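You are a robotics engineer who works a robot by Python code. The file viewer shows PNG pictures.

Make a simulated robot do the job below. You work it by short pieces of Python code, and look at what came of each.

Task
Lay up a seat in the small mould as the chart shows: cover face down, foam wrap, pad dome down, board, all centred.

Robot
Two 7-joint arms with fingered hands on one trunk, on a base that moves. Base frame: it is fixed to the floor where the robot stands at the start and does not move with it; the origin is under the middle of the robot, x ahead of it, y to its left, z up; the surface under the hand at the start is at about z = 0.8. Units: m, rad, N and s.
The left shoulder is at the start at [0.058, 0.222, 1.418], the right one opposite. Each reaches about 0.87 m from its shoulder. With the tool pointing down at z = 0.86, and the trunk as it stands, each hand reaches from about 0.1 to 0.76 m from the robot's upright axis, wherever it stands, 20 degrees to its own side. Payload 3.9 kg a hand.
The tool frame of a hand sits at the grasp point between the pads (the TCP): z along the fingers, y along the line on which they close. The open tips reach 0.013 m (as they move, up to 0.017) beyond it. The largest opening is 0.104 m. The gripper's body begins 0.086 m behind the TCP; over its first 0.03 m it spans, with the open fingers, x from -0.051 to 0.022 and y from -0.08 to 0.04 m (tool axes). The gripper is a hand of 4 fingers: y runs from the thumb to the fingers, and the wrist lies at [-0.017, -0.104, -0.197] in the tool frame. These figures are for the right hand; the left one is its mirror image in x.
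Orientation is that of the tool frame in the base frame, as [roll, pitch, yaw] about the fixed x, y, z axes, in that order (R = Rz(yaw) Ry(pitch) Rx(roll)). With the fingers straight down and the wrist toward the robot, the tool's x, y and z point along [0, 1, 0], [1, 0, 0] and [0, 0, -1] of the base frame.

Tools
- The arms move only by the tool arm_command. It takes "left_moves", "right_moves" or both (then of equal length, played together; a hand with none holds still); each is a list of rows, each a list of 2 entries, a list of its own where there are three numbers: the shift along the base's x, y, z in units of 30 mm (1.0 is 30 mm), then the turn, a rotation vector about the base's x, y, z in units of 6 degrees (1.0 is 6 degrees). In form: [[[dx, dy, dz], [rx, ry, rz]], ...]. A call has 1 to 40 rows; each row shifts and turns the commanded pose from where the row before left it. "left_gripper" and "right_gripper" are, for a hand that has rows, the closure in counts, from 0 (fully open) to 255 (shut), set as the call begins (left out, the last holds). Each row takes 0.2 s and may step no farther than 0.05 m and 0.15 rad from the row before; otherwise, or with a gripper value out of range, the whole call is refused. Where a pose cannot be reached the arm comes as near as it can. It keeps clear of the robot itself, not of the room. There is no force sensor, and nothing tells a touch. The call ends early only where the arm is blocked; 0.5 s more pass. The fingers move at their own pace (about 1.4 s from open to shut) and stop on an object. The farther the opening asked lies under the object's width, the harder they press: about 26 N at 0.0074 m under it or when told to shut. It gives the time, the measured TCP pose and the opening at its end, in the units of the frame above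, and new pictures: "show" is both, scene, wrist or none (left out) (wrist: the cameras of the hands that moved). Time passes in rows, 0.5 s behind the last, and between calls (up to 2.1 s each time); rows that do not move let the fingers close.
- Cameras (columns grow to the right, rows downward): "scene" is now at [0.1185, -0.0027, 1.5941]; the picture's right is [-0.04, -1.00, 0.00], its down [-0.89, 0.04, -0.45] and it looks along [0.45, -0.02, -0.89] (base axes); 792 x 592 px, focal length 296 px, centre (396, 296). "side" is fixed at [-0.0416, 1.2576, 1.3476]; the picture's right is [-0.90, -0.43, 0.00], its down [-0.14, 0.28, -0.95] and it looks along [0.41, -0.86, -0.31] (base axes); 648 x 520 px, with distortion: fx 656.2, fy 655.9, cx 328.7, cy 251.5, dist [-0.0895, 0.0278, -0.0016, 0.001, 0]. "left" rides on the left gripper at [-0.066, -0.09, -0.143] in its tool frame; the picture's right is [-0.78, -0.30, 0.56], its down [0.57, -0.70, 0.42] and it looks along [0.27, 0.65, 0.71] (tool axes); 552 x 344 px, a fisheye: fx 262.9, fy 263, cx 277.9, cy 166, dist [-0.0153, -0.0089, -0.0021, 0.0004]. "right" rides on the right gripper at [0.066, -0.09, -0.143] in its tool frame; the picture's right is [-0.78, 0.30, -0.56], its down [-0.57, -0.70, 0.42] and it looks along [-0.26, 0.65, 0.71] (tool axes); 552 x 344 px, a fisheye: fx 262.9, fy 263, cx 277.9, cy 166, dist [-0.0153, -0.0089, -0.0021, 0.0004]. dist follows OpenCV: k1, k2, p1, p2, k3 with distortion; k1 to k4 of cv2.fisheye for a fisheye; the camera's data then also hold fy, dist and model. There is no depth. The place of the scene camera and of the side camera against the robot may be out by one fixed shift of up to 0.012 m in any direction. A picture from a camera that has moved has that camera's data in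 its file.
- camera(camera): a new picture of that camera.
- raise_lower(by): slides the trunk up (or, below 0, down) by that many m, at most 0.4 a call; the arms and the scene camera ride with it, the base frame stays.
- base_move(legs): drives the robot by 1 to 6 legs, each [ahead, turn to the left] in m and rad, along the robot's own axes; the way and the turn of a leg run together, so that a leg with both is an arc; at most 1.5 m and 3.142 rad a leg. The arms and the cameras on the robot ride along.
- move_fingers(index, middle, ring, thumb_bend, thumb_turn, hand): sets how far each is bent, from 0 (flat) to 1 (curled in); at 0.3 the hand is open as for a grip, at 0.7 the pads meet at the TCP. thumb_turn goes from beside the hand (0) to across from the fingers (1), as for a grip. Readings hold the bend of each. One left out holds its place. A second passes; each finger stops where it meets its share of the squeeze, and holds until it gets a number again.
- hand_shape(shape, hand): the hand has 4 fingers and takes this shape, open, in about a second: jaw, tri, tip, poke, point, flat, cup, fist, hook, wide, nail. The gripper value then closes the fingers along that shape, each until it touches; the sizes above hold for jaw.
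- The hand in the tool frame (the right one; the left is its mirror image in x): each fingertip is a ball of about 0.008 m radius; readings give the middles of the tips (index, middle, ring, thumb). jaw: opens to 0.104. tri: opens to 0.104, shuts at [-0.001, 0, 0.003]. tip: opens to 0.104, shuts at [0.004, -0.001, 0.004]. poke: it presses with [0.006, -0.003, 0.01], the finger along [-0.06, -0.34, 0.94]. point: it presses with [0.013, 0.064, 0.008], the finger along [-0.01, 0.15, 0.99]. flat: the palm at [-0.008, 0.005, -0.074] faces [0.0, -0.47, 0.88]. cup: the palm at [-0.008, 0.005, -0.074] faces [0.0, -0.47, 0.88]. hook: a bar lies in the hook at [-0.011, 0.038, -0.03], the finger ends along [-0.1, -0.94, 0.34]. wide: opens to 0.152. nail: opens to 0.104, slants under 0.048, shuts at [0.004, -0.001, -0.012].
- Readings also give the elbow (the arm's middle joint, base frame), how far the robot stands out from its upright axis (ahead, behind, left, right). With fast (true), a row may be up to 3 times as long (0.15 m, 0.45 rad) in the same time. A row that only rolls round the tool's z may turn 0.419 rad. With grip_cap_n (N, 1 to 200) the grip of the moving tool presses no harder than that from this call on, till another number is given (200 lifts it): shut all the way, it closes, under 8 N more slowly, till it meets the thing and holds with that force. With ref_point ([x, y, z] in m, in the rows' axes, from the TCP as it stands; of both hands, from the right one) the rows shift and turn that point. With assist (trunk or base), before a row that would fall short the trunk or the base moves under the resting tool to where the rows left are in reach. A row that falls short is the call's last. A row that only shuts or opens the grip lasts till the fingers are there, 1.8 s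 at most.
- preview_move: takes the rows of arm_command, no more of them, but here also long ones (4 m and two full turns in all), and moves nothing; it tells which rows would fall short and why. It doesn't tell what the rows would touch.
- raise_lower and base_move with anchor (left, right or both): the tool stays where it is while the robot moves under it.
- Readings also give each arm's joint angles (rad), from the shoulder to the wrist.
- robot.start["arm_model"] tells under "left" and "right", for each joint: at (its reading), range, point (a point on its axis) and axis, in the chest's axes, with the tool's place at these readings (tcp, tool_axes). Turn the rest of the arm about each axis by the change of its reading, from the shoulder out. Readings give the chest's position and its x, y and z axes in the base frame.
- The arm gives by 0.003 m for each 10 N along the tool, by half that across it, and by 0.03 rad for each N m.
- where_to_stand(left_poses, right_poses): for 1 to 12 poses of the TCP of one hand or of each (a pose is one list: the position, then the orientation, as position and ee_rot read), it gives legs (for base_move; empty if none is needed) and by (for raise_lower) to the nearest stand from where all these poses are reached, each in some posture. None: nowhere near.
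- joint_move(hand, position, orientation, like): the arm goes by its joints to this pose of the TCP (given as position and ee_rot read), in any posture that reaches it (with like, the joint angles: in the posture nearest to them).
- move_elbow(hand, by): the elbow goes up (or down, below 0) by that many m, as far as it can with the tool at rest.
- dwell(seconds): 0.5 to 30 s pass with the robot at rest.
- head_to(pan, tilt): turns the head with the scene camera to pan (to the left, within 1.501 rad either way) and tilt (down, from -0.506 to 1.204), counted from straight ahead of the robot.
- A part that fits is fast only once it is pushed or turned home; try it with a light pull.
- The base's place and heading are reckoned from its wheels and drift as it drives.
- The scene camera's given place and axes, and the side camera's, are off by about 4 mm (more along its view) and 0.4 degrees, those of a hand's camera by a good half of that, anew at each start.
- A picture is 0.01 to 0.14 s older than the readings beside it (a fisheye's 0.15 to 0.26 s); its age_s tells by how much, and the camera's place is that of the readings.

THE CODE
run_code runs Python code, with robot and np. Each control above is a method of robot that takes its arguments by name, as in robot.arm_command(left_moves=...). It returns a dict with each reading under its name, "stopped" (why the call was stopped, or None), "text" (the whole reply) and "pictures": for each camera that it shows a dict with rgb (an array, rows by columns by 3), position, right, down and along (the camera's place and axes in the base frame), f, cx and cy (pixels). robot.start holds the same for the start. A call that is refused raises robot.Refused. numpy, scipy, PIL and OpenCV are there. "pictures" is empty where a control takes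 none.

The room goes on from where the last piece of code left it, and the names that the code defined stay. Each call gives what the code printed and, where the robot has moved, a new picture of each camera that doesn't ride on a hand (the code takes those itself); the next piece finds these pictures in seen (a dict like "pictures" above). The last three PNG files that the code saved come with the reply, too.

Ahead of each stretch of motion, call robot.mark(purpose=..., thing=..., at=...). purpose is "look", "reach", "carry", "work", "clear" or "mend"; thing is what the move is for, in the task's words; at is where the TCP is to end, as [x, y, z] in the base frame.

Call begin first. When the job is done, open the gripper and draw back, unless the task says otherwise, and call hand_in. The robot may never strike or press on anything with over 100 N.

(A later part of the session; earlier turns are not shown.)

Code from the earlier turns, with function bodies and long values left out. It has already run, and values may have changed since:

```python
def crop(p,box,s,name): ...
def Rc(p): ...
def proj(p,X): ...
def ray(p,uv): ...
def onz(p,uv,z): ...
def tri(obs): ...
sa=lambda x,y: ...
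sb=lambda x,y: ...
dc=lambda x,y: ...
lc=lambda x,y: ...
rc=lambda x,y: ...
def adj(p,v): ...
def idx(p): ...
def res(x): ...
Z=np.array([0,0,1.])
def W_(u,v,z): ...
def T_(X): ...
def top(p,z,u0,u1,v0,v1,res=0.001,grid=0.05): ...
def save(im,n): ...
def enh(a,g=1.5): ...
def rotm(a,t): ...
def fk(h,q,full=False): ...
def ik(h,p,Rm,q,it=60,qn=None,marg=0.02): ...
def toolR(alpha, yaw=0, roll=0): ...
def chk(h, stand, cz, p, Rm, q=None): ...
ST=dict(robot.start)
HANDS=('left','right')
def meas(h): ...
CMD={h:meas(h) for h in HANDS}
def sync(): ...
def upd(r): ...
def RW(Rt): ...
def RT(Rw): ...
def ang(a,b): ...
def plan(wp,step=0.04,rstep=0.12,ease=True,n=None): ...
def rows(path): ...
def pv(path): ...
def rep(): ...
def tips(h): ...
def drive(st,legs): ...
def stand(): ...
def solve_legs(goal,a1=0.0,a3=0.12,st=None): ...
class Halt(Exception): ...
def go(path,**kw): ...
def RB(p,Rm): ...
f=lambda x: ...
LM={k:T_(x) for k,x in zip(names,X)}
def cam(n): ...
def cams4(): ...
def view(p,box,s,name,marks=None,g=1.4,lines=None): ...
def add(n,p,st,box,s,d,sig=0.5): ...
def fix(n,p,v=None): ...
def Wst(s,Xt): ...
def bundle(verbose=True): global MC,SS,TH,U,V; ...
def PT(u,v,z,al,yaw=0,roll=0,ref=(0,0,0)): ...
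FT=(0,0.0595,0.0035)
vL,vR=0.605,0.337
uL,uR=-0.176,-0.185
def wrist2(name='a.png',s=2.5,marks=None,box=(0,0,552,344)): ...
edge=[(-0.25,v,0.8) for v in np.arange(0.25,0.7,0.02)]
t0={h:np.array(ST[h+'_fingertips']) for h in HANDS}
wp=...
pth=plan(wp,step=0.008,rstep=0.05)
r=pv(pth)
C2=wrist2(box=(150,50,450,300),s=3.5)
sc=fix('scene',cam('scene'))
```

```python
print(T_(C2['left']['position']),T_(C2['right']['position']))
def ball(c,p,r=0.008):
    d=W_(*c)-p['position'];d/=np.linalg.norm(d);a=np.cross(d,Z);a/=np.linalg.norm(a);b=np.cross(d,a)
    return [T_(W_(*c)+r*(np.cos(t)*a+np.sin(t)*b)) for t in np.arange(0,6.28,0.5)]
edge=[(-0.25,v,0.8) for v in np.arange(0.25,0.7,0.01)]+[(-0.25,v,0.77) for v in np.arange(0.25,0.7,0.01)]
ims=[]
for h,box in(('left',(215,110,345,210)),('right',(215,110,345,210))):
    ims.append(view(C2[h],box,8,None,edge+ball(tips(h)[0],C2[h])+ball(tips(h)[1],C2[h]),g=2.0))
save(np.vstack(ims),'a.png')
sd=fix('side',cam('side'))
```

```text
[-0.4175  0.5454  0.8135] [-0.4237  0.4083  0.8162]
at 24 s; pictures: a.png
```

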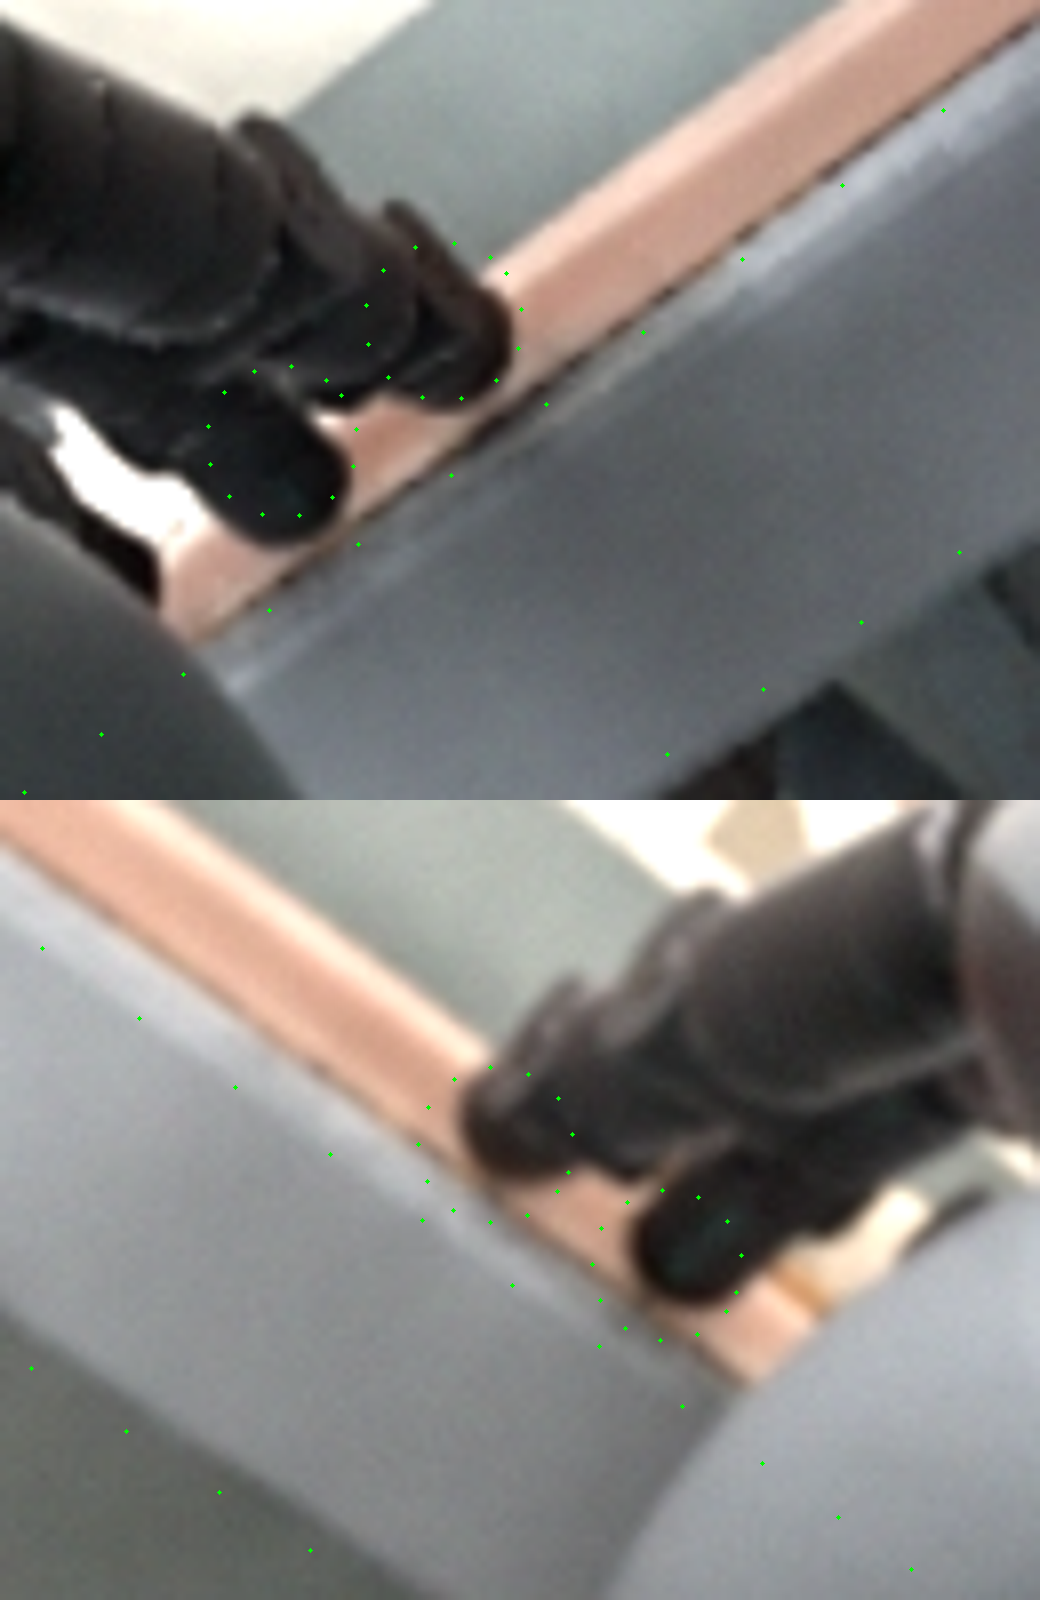

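```python
uL,uR=-0.180,-0.188
robot.mark(purpose='mend',thing='cover',at=PT(uL,vL,0.806,47,-2,ref=FT)[0].tolist())
wp={'left':[PT(-0.203,vL,0.819,47,-2,ref=FT),PT(uL-0.002,vL,0.818,47,-2,ref=FT),PT(uL,vL,0.8055,47,-2,ref=FT)],
    'right':[PT(-0.21,vR,0.816,47,-2,ref=FT),PT(uR-0.002,vR,0.815,47,-2,ref=FT),PT(uR,vR,0.8025,47,-2,ref=FT)]}
pth=plan(wp,step=0.012)
go(pth)
for h in HANDS: print(h,ST[h+'_bend'],((np.array(ST[h+'_fingertips'])-t0[h])*1000).round(1).tolist(),tips(h))
C2=wrist2(box=(215,110,345,210),s=7)
```

```text
left T [-0.2253  0.6068  0.7726] err mm [0.6 0.2 5.1] rot [-0.003 -0.011 -0.004] w 0.1039 q [-0.3  -0.05 -0.32  1.52  0.2   0.15 -0.32] elb [-0.75  0.6   0.99]
right T [-0.2344  0.3397  0.7687] err mm [-0.6  1.1  4.2] rot [ 0.006 -0.011 -0.006] w 0.104 q [-0.25  0.3  -0.62  1.38 -1.82 -0.78  2.22] elb [-0.67  0.12  1.  ]
t 25.9 chest [-0.0643, 0.609, 1.2759] base [-0.0663, 0.6093, -0.03]
left [0.29, 0.29, 0.3, 0.3, 0.98] [[0.0, 1.9, -0.9], [-0.1, 2.3, -1.1], [0.0, 0.0, 0.0], [0.0, 0.0, 0.0]] [[-0.1809  0.5932  0.8122]
 [-0.1775  0.6162  0.8137]
 [-0.1802  0.6401  0.8136]
 [-0.268   0.6081  0.7309]]
right [0.29, 0.29, 0.3, 0.3, 0.98] [[-0.6, 1.8, -0.9], [-1.0, 0.7, -1.5], [0.0, 0.0, 0.0], [0.0, 0.0, 0.0]] [[-0.1887  0.3494  0.8089]
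 [-0.1894  0.3257  0.8091]
 [-0.1925  0.303   0.8106]
 [-0.2762  0.3418  0.7255]]
at 26 s; pictures: scene, side, a.png
```

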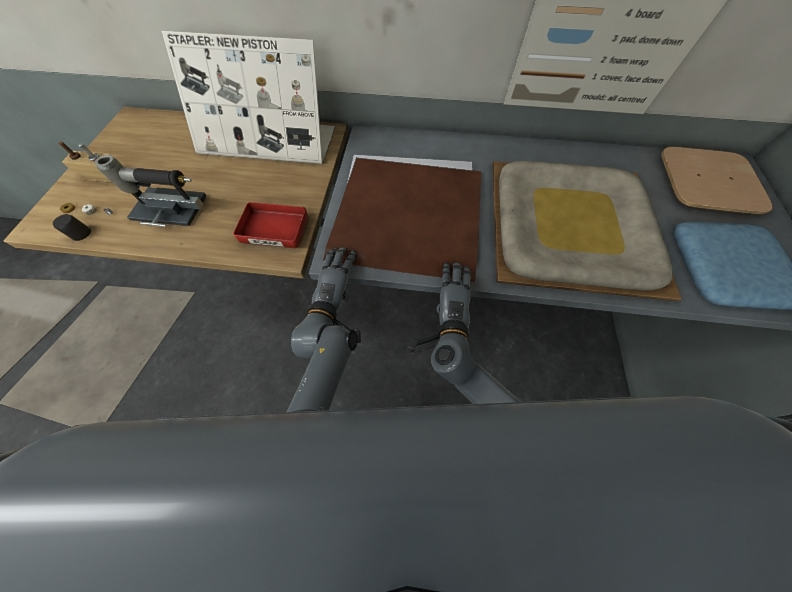

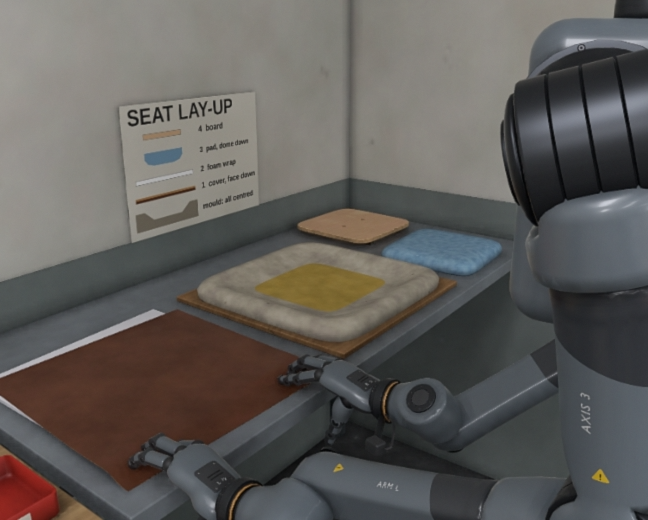

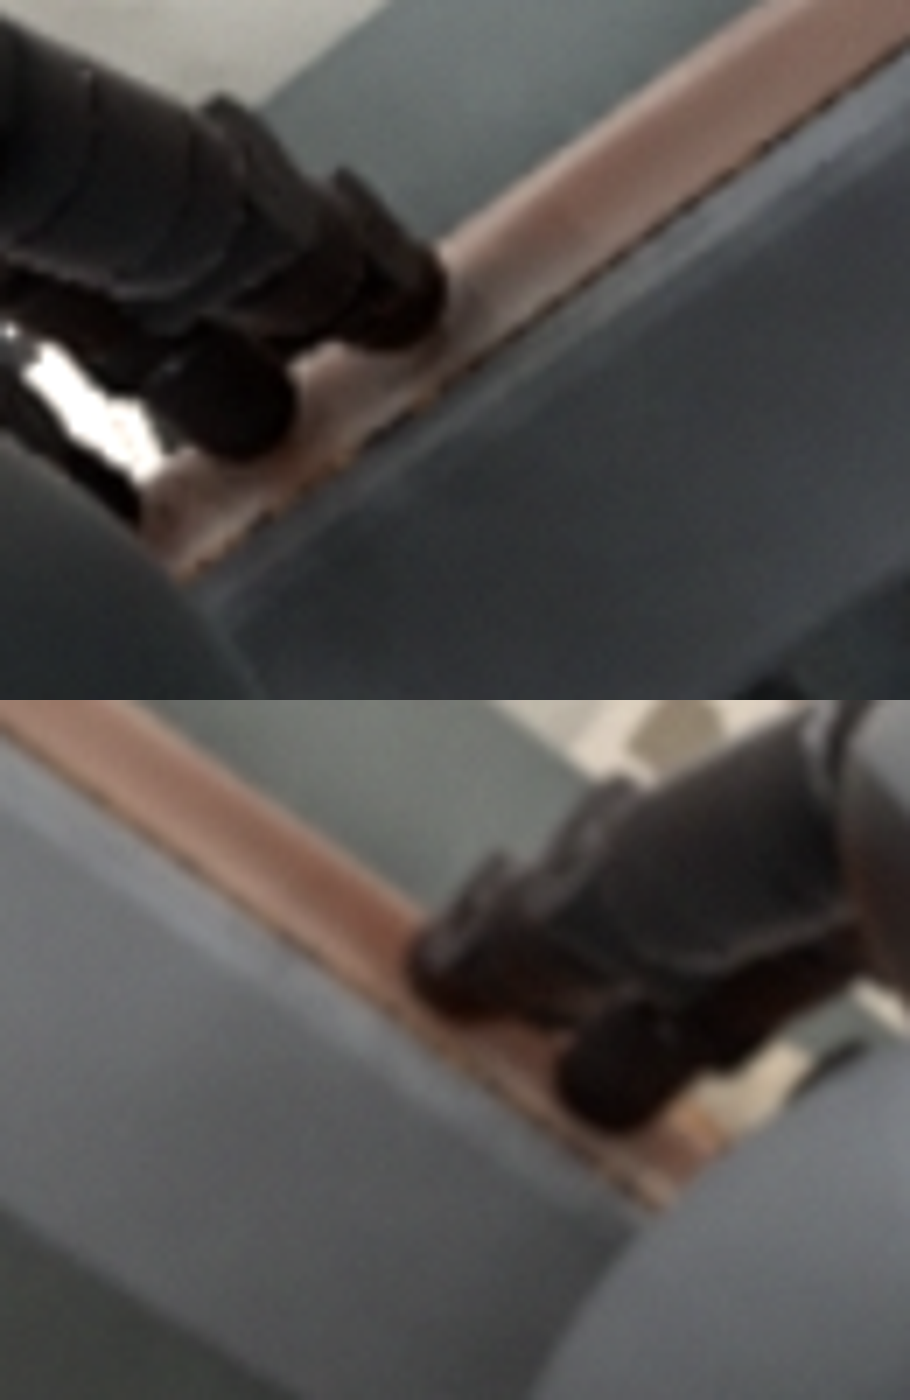

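```python
robot.mark(purpose='work',thing='cover',at=PT(uL-0.02,vL,0.805,47,-2,ref=FT)[0].tolist())
wp={'left':[PT(uL-0.022,vL,0.8045,47,-2,ref=FT)],'right':[PT(uR-0.02,vR,0.8025,47,-2,ref=FT)]}
go(plan(wp,step=0.008))
for h in HANDS: print(h,ST[h+'_bend'],((np.array(ST[h+'_fingertips'])-t0[h])*1000).round(1).tolist(),tips(h))
C2=wrist2(box=(215,110,345,210),s=7)
sc=fix('scene',cam('scene'));save(top(sc,0.803,-0.35,0.3,0.15,0.8,0.0008),'b.png')
```

```text
left T [-0.2451  0.6075  0.7715] err mm [2.8 0.9 5. ] rot [-0.003 -0.011 -0.002] w 0.103 q [-0.36 -0.01 -0.36  1.59  0.32  0.15 -0.42] elb [-0.76  0.61  0.99]
right T [-0.2527  0.3407  0.7699] err mm [1.1 2.1 5.4] rot [ 0.007 -0.014 -0.005] w 0.1018 q [-0.3   0.31 -0.64  1.41 -1.83 -0.81  2.23] elb [-0.68  0.12  1.  ]
t 27.1 chest [-0.0639, 0.6091, 1.2754] base [-0.0662, 0.6093, -0.03]
left [0.3, 0.3, 0.3, 0.29, 0.98] [[0.4, -0.1, 0.0], [-0.6, -0.7, -0.4], [0.0, 0.0, 0.0], [0.0, 0.0, 0.0]] [[-0.2015  0.5945  0.8091]
 [-0.199   0.6167  0.8101]
 [-0.2001  0.641   0.8125]
 [-0.2878  0.6088  0.7298]]
right [0.29, 0.3, 0.3, 0.29, 0.98] [[-1.0, -0.1, -0.1], [-0.2, 0.1, -0.3], [0.0, 0.0, 0.0], [0.0, 0.0, 0.0]] [[-0.208   0.35    0.8084]
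 [-0.2074  0.3275  0.8091]
 [-0.2109  0.3039  0.8119]
 [-0.2944  0.3428  0.7266]]
at 27 s; pictures: scene, side, a.png, b.png
```

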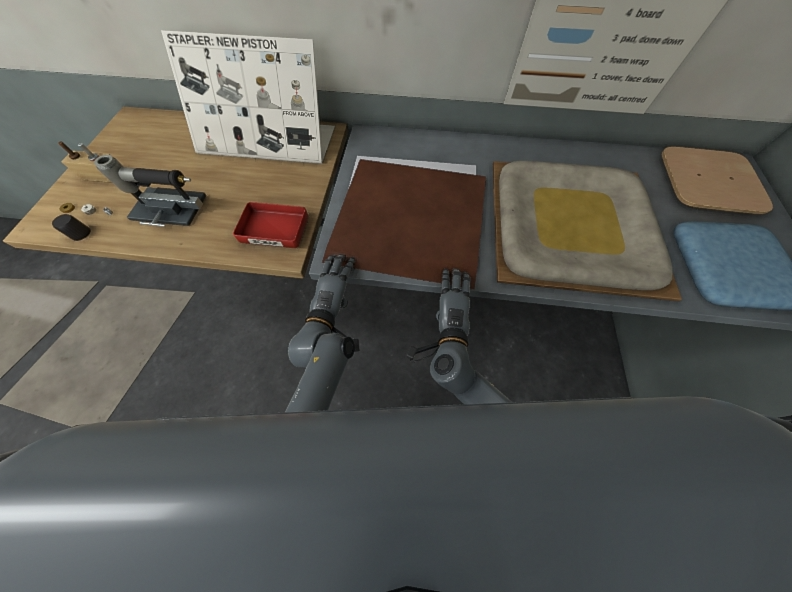

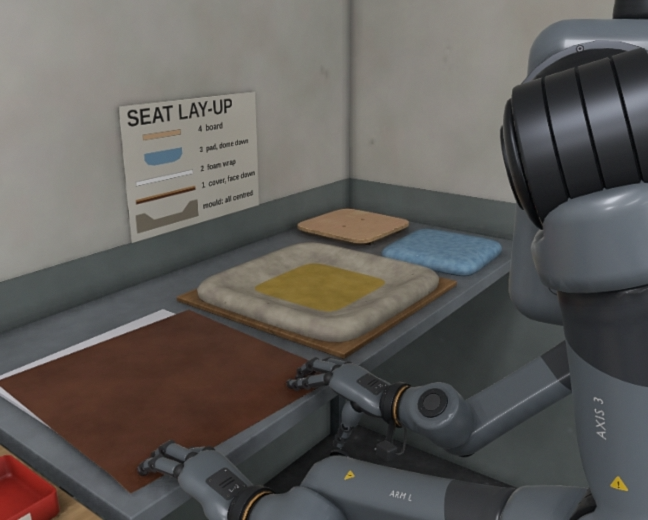

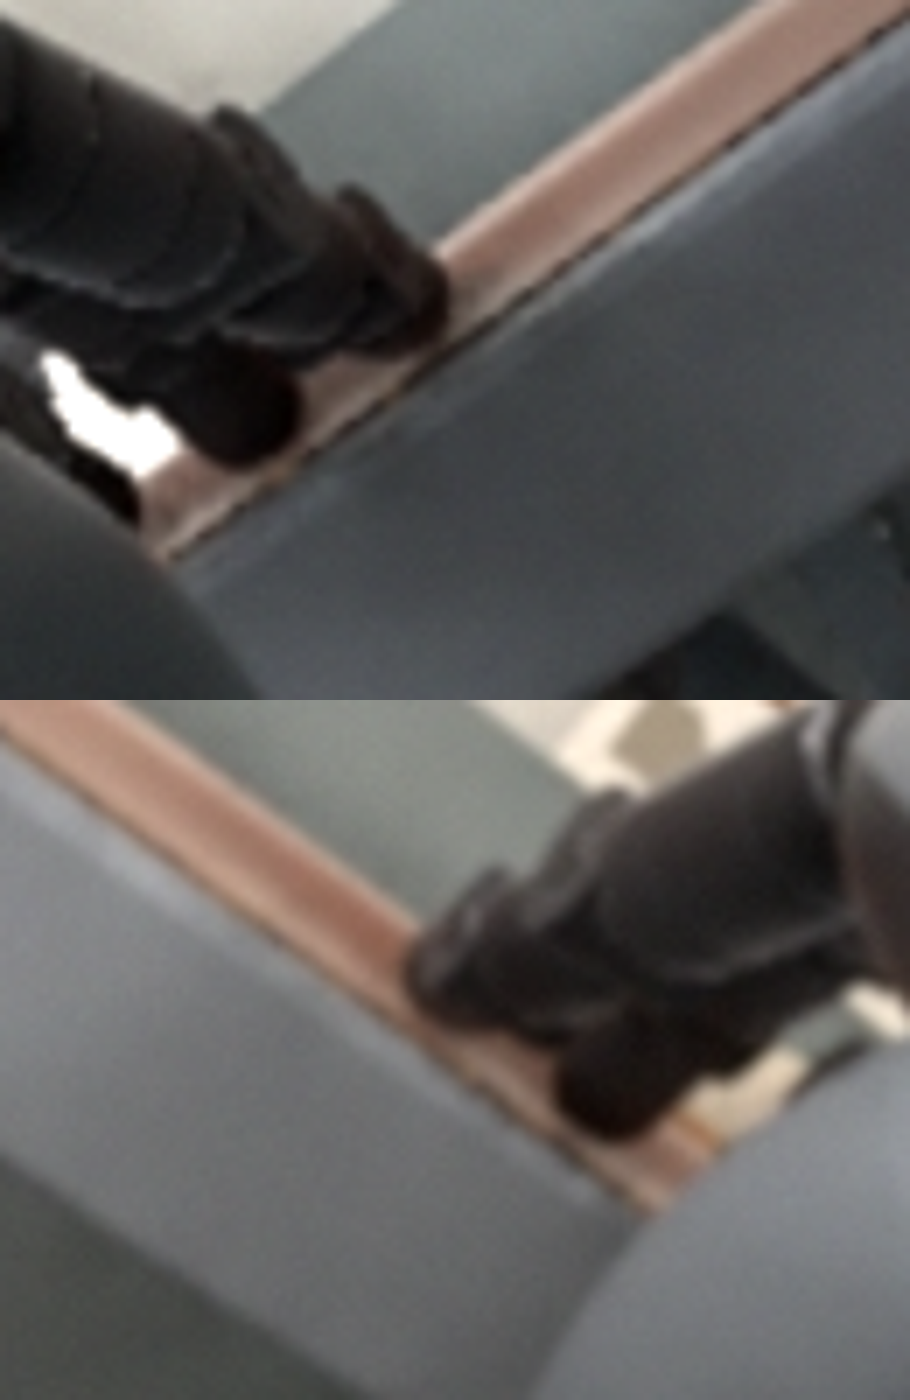

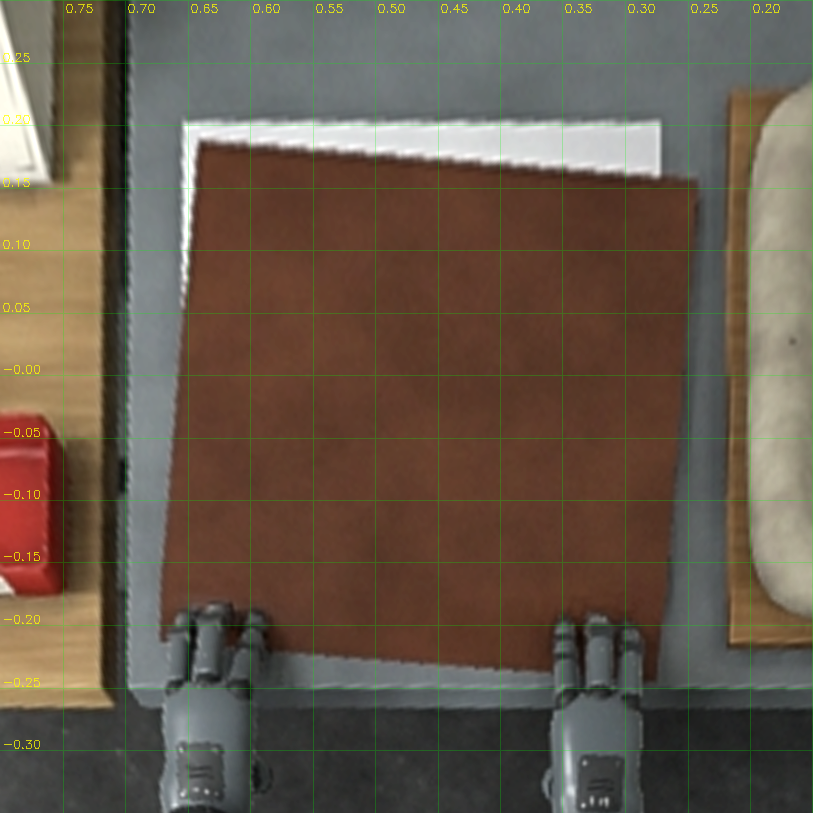

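```python
robot.mark(purpose='work',thing='cover',at=PT(-0.218,vL,0.802,47,-2,ref=FT)[0].tolist())
wp={'left':[PT(-0.2035,vL,0.8015,47,-2,ref=FT),PT(-0.218,vL,0.8015,47,-2,ref=FT)],'right':[PT(-0.2085,vR,0.8025,47,-2,ref=FT),PT(-0.218,vR,0.8025,47,-2,ref=FT)]}
go(plan(wp,step=0.005))
for h in HANDS: print(h,ST[h+'_bend'],((np.array(ST[h+'_fingertips'])-t0[h])*1000).round(1).tolist(),tips(h))
C2=wrist2(box=(215,110,345,210),s=7)
sc=fix('scene',cam('scene'));save(top(sc,0.803,-0.35,0.3,0.15,0.8,0.0008),'b.png')
```

```text
left T [-0.2605  0.6068  0.7691] err mm [3.4 0.2 5.6] rot [-0.003 -0.018 -0.002] w 0.1029 q [-0.4   0.01 -0.37  1.61  0.32  0.18 -0.42] elb [-0.78  0.61  1.  ]
right T [-0.2626  0.3396  0.7694] err mm [1.3 1.  4.9] rot [ 0.007 -0.014 -0.007] w 0.1031 q [-0.32  0.32 -0.65  1.43 -1.84 -0.83  2.23] elb [-0.69  0.12  1.  ]
t 28.6 chest [-0.0647, 0.6089, 1.2758] base [-0.0663, 0.6093, -0.03]
left [0.29, 0.3, 0.3, 0.29, 0.98] [[0.4, 0.8, -0.3], [0.1, -0.5, -0.6], [0.0, 0.0, 0.0], [0.0, 0.0, 0.0]] [[-0.2167  0.5938  0.8078]
 [-0.2147  0.6166  0.8083]
 [-0.2158  0.6403  0.8104]
 [-0.3029  0.6081  0.7271]]
right [0.3, 0.3, 0.3, 0.29, 0.98] [[-0.1, -0.1, -0.8], [-0.7, 0.0, 0.6], [0.0, 0.0, 0.0], [0.0, 0.0, 0.0]] [[-0.2183  0.3497  0.8084]
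 [-0.2167  0.3258  0.8079]
 [-0.2208  0.3028  0.8114]
 [-0.3043  0.3418  0.7261]]
at 29 s; pictures: scene, side, a.png, b.png
```

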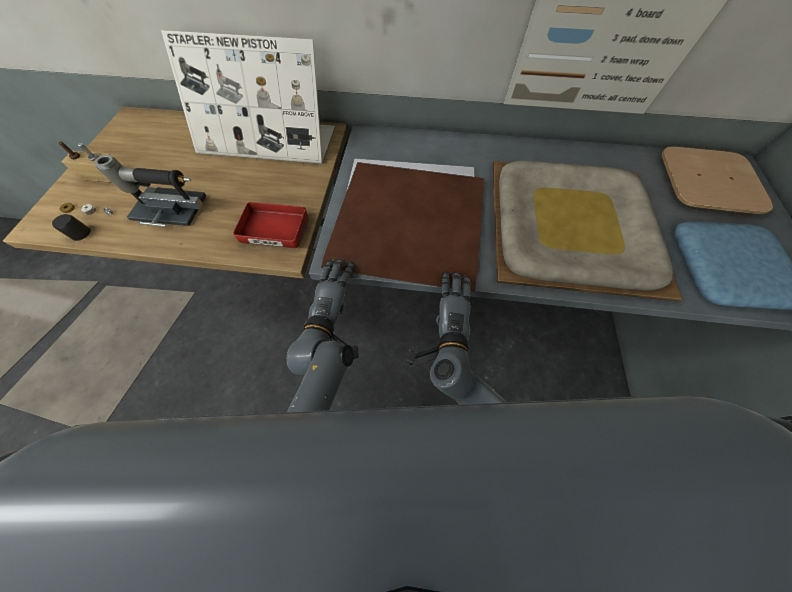

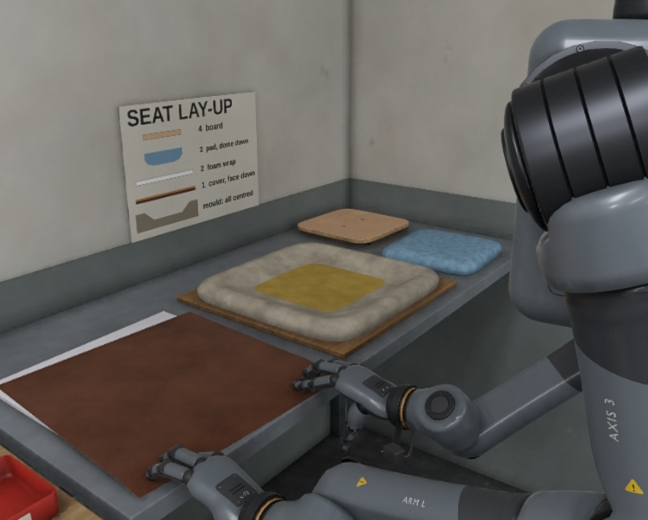

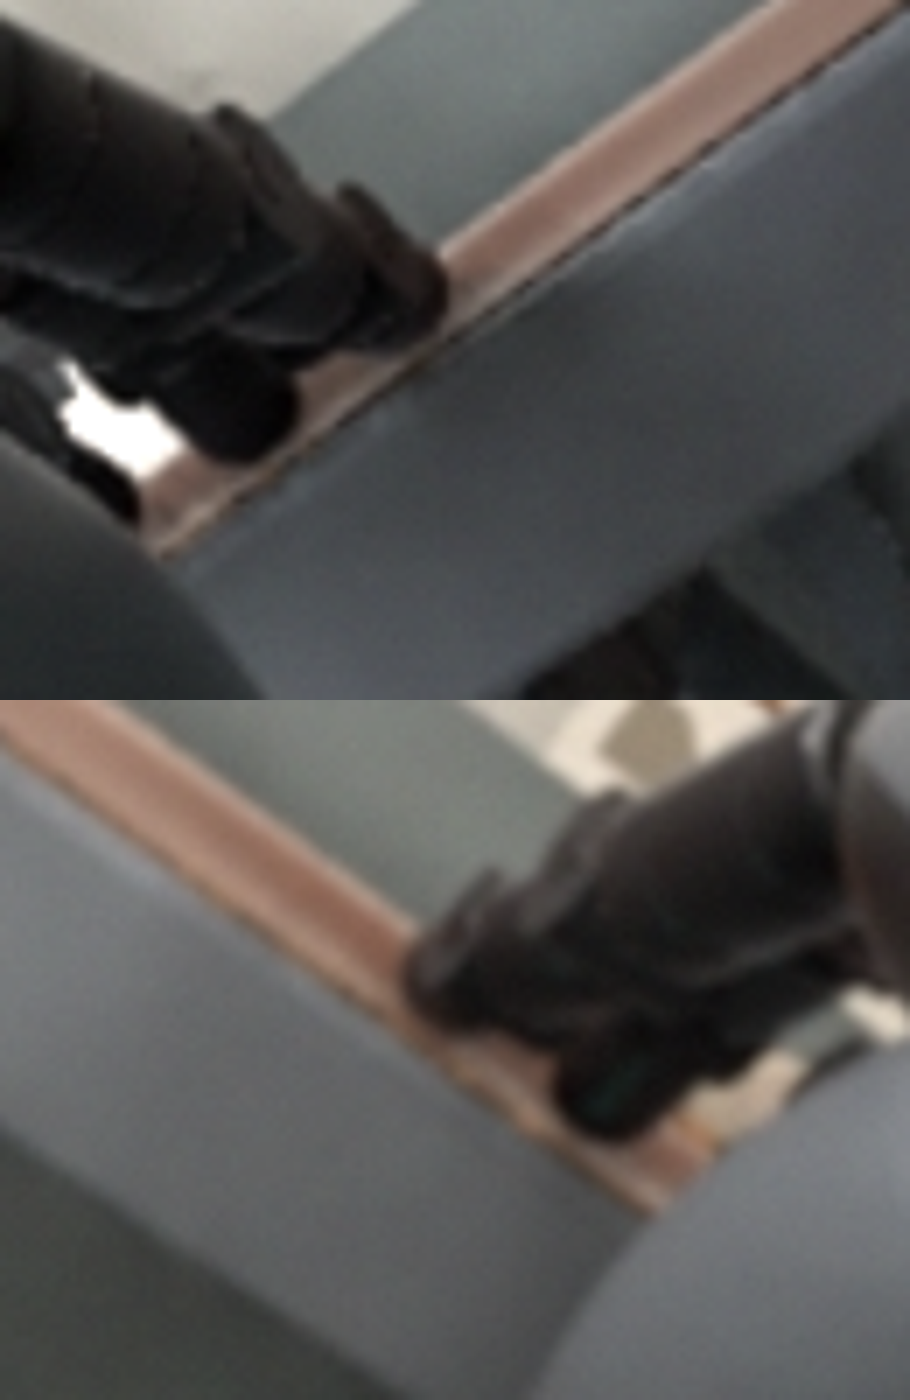

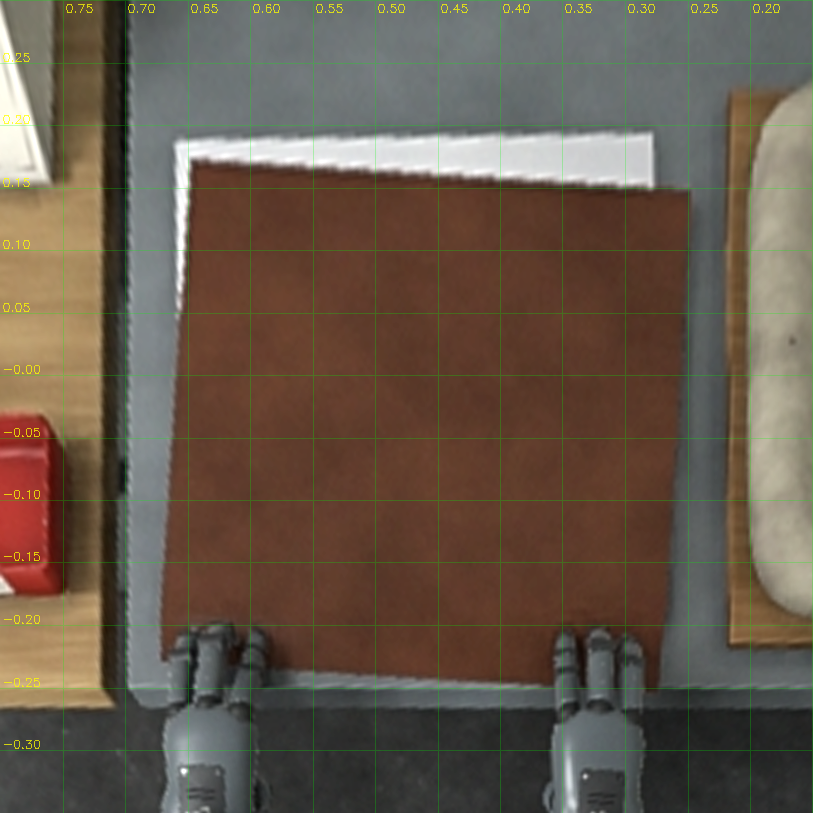

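```python
robot.mark(purpose='work',thing='cover',at=PT(-0.246,vL,0.802,42,-2,ref=FT)[0].tolist())
wp={'left':[PT(-0.2455,vL,0.8015,43,-2,ref=FT)],'right':[PT(-0.244,vR,0.8025,43,-2,ref=FT)]}
go(plan(wp,step=0.007))
for h in HANDS: print(h,ST[h+'_bend'],tips(h))
C2=wrist2(box=(150,50,450,300),s=3.5)
sc=fix('scene',cam('scene'));save(top(sc,0.80,-0.35,0.3,0.15,0.8,0.0008),'b.png')
```

```text
left T [-0.2835  0.6069  0.7659] err mm [5.1 0.4 5.5] rot [-0.006 -0.021 -0.003] w 0.1029 q [-0.44  0.08 -0.43  1.59  0.33  0.34 -0.39] elb [-0.8   0.63  1.  ]
right T [-0.2857  0.3386  0.7654] err mm [1.4 0.1 4. ] rot [ 0.005 -0.013 -0.003] w 0.1034 q [-0.33  0.35 -0.7   1.39 -1.93 -0.93  2.33] elb [-0.69  0.11  1.01]
t 30.1 chest [-0.0648, 0.6088, 1.2758] base [-0.0663, 0.6093, -0.03]
left [0.3, 0.3, 0.3, 0.29, 0.98] [[-0.243   0.5937  0.8071]
 [-0.2401  0.6163  0.8077]
 [-0.2419  0.6405  0.8102]
 [-0.3228  0.6079  0.7209]]
right [0.29, 0.3, 0.3, 0.29, 0.98] [[-0.2434  0.3487  0.808 ]
 [-0.242   0.3262  0.808 ]
 [-0.2468  0.3022  0.8104]
 [-0.3243  0.3404  0.7193]]
at 30 s; pictures: scene, side, a.png, b.png
```

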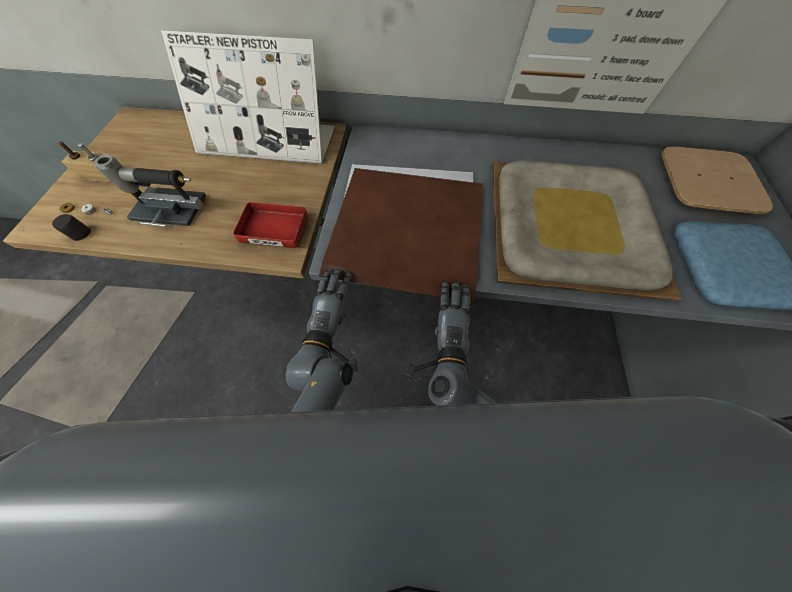

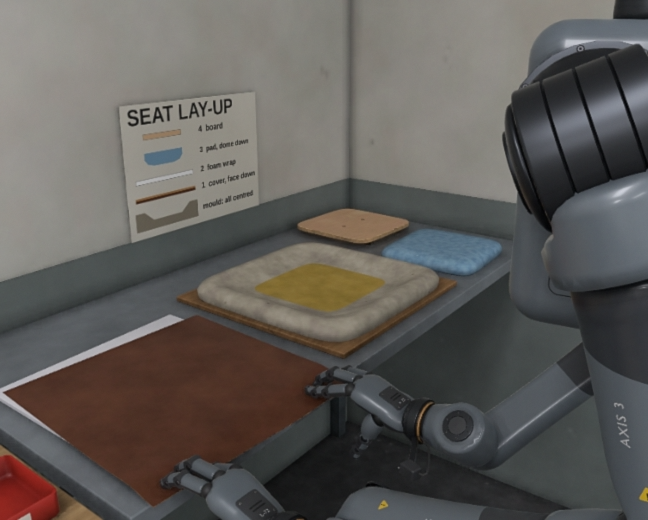

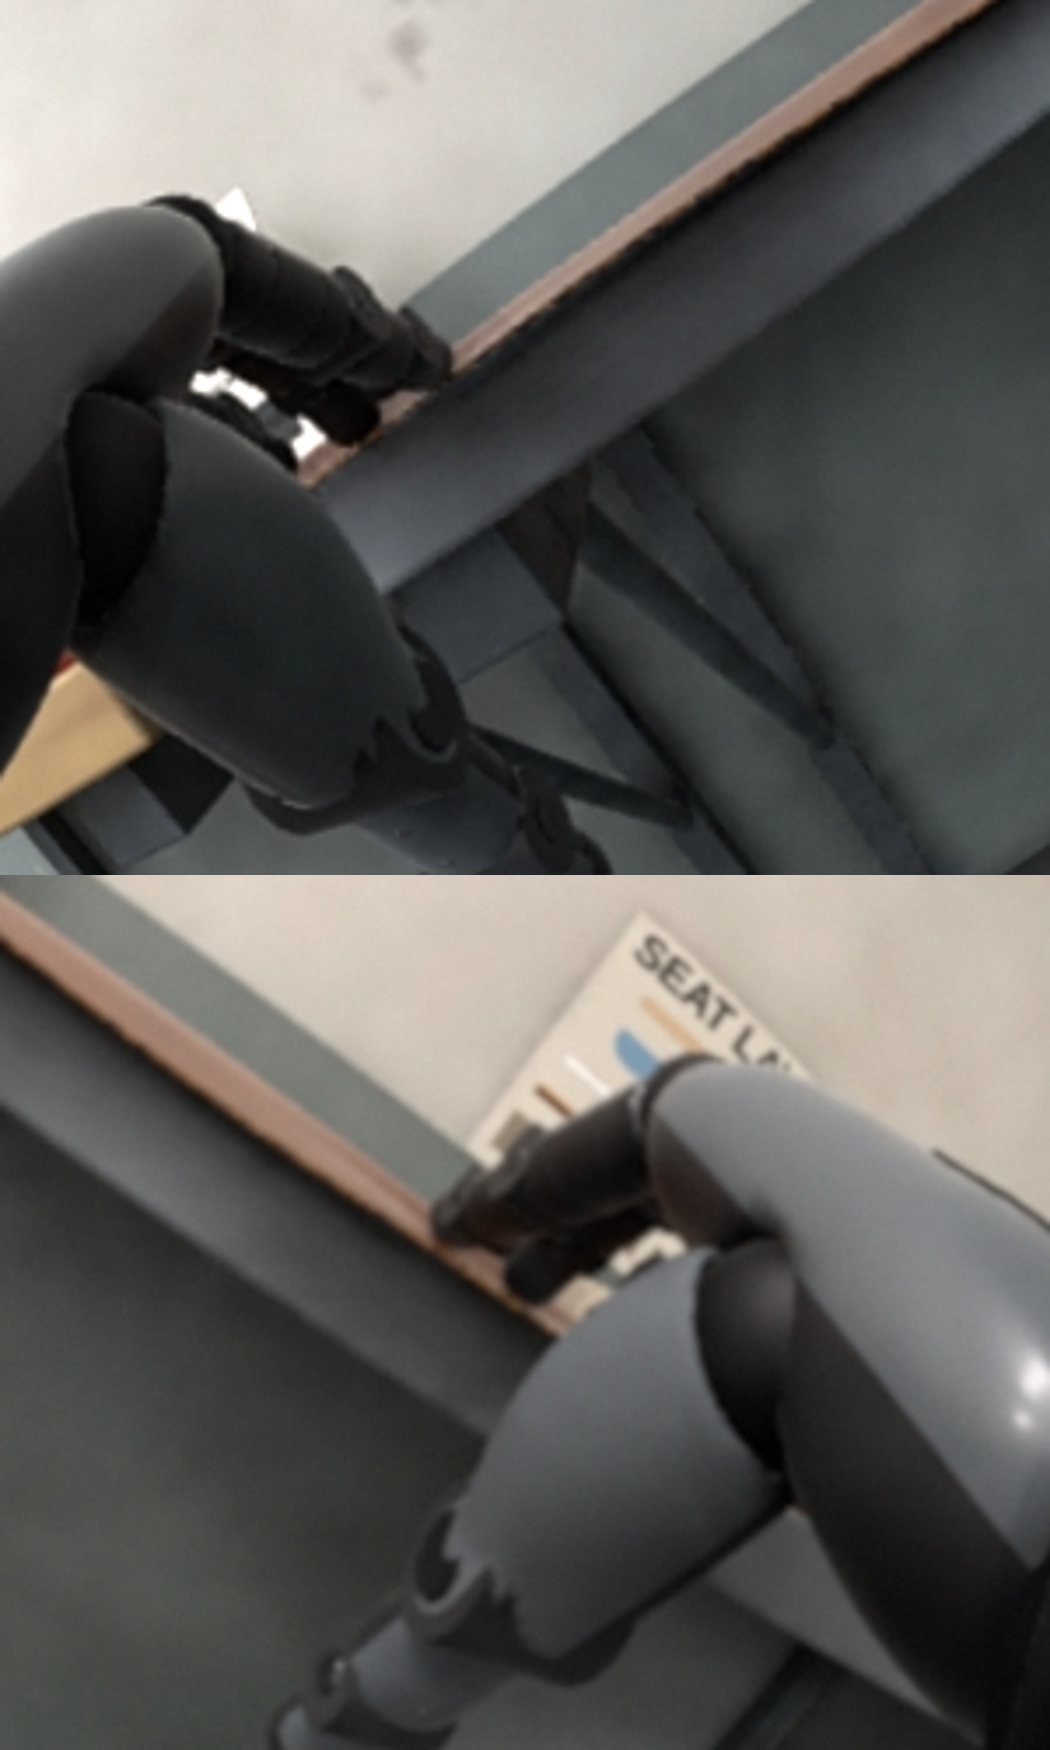

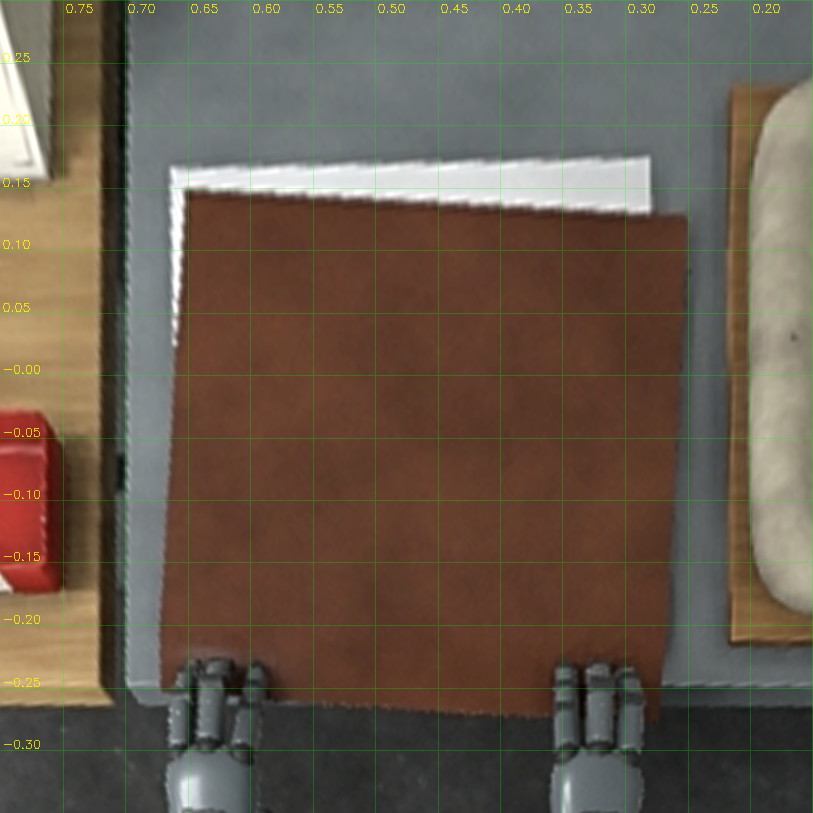

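```python
robot.mark(purpose='work',thing='cover',at=PT(-0.246,vL,0.802,40,-2,ref=FT)[0].tolist())
wp={'left':[PT(-0.242,vL,0.8165,43,-2,ref=FT),PT(-0.224,vL,0.817,43,-2,ref=FT),PT(-0.2235,vL,0.8025,43,-2,ref=FT)],
    'right':[PT(-0.2425,vR,0.8155,43,-2,ref=FT),PT(-0.2345,vR,0.8155,43,-2,ref=FT),PT(-0.2345,vR,0.8025,43,-2,ref=FT)]}
p1=plan(wp,step=0.012)
sv=dict(CMD)
for h in HANDS: CMD[h]=p1[h][-1]
p2=plan({'left':[PT(-0.2485,vL,0.802,40,-2,ref=FT)],'right':[PT(-0.2465,vR,0.8028,40,-2,ref=FT)]},step=0.007)
CMD.update(sv)
def cat(*ps): return {h:sum([p[h] for p in ps],[]) for h in ps[0]}
go(cat(p1,p2))
for h in HANDS: print(h,ST[h+'_bend'],tips(h))
C2=wrist2(box=(150,50,450,300),s=3.5)
sc=fix('scene',cam('scene'));save(top(sc,0.80,-0.35,0.3,0.15,0.8,0.0008),'b.png')
```

```text
left T [-0.2857  0.607   0.7645] err mm [3.7 0.5 5.8] rot [-0.003 -0.014  0.002] w 0.1027 q [-0.42  0.11 -0.46  1.55  0.37  0.43 -0.39] elb [-0.79  0.64  1.  ]
right T [-0.2867  0.3392  0.7647] err mm [0.7 0.7 5.2] rot [ 0.007 -0.008 -0.009] w 0.1039 q [-0.3   0.34 -0.72  1.34 -1.96 -1.    2.38] elb [-0.68  0.11  1.  ]
t 32.6 chest [-0.0646, 0.6088, 1.2754] base [-0.0662, 0.6093, -0.03]
left [0.29, 0.3, 0.3, 0.3, 0.98] [[-0.2454  0.5935  0.8085]
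 [-0.2446  0.6165  0.8093]
 [-0.2466  0.6404  0.8106]
 [-0.3229  0.6078  0.7178]]
right [0.29, 0.29, 0.3, 0.29, 0.98] [[-0.2462  0.3489  0.8087]
 [-0.2464  0.3266  0.8098]
 [-0.2501  0.3025  0.8114]
 [-0.323   0.3412  0.7168]]
at 33 s; pictures: scene, side, a.png, b.png
```

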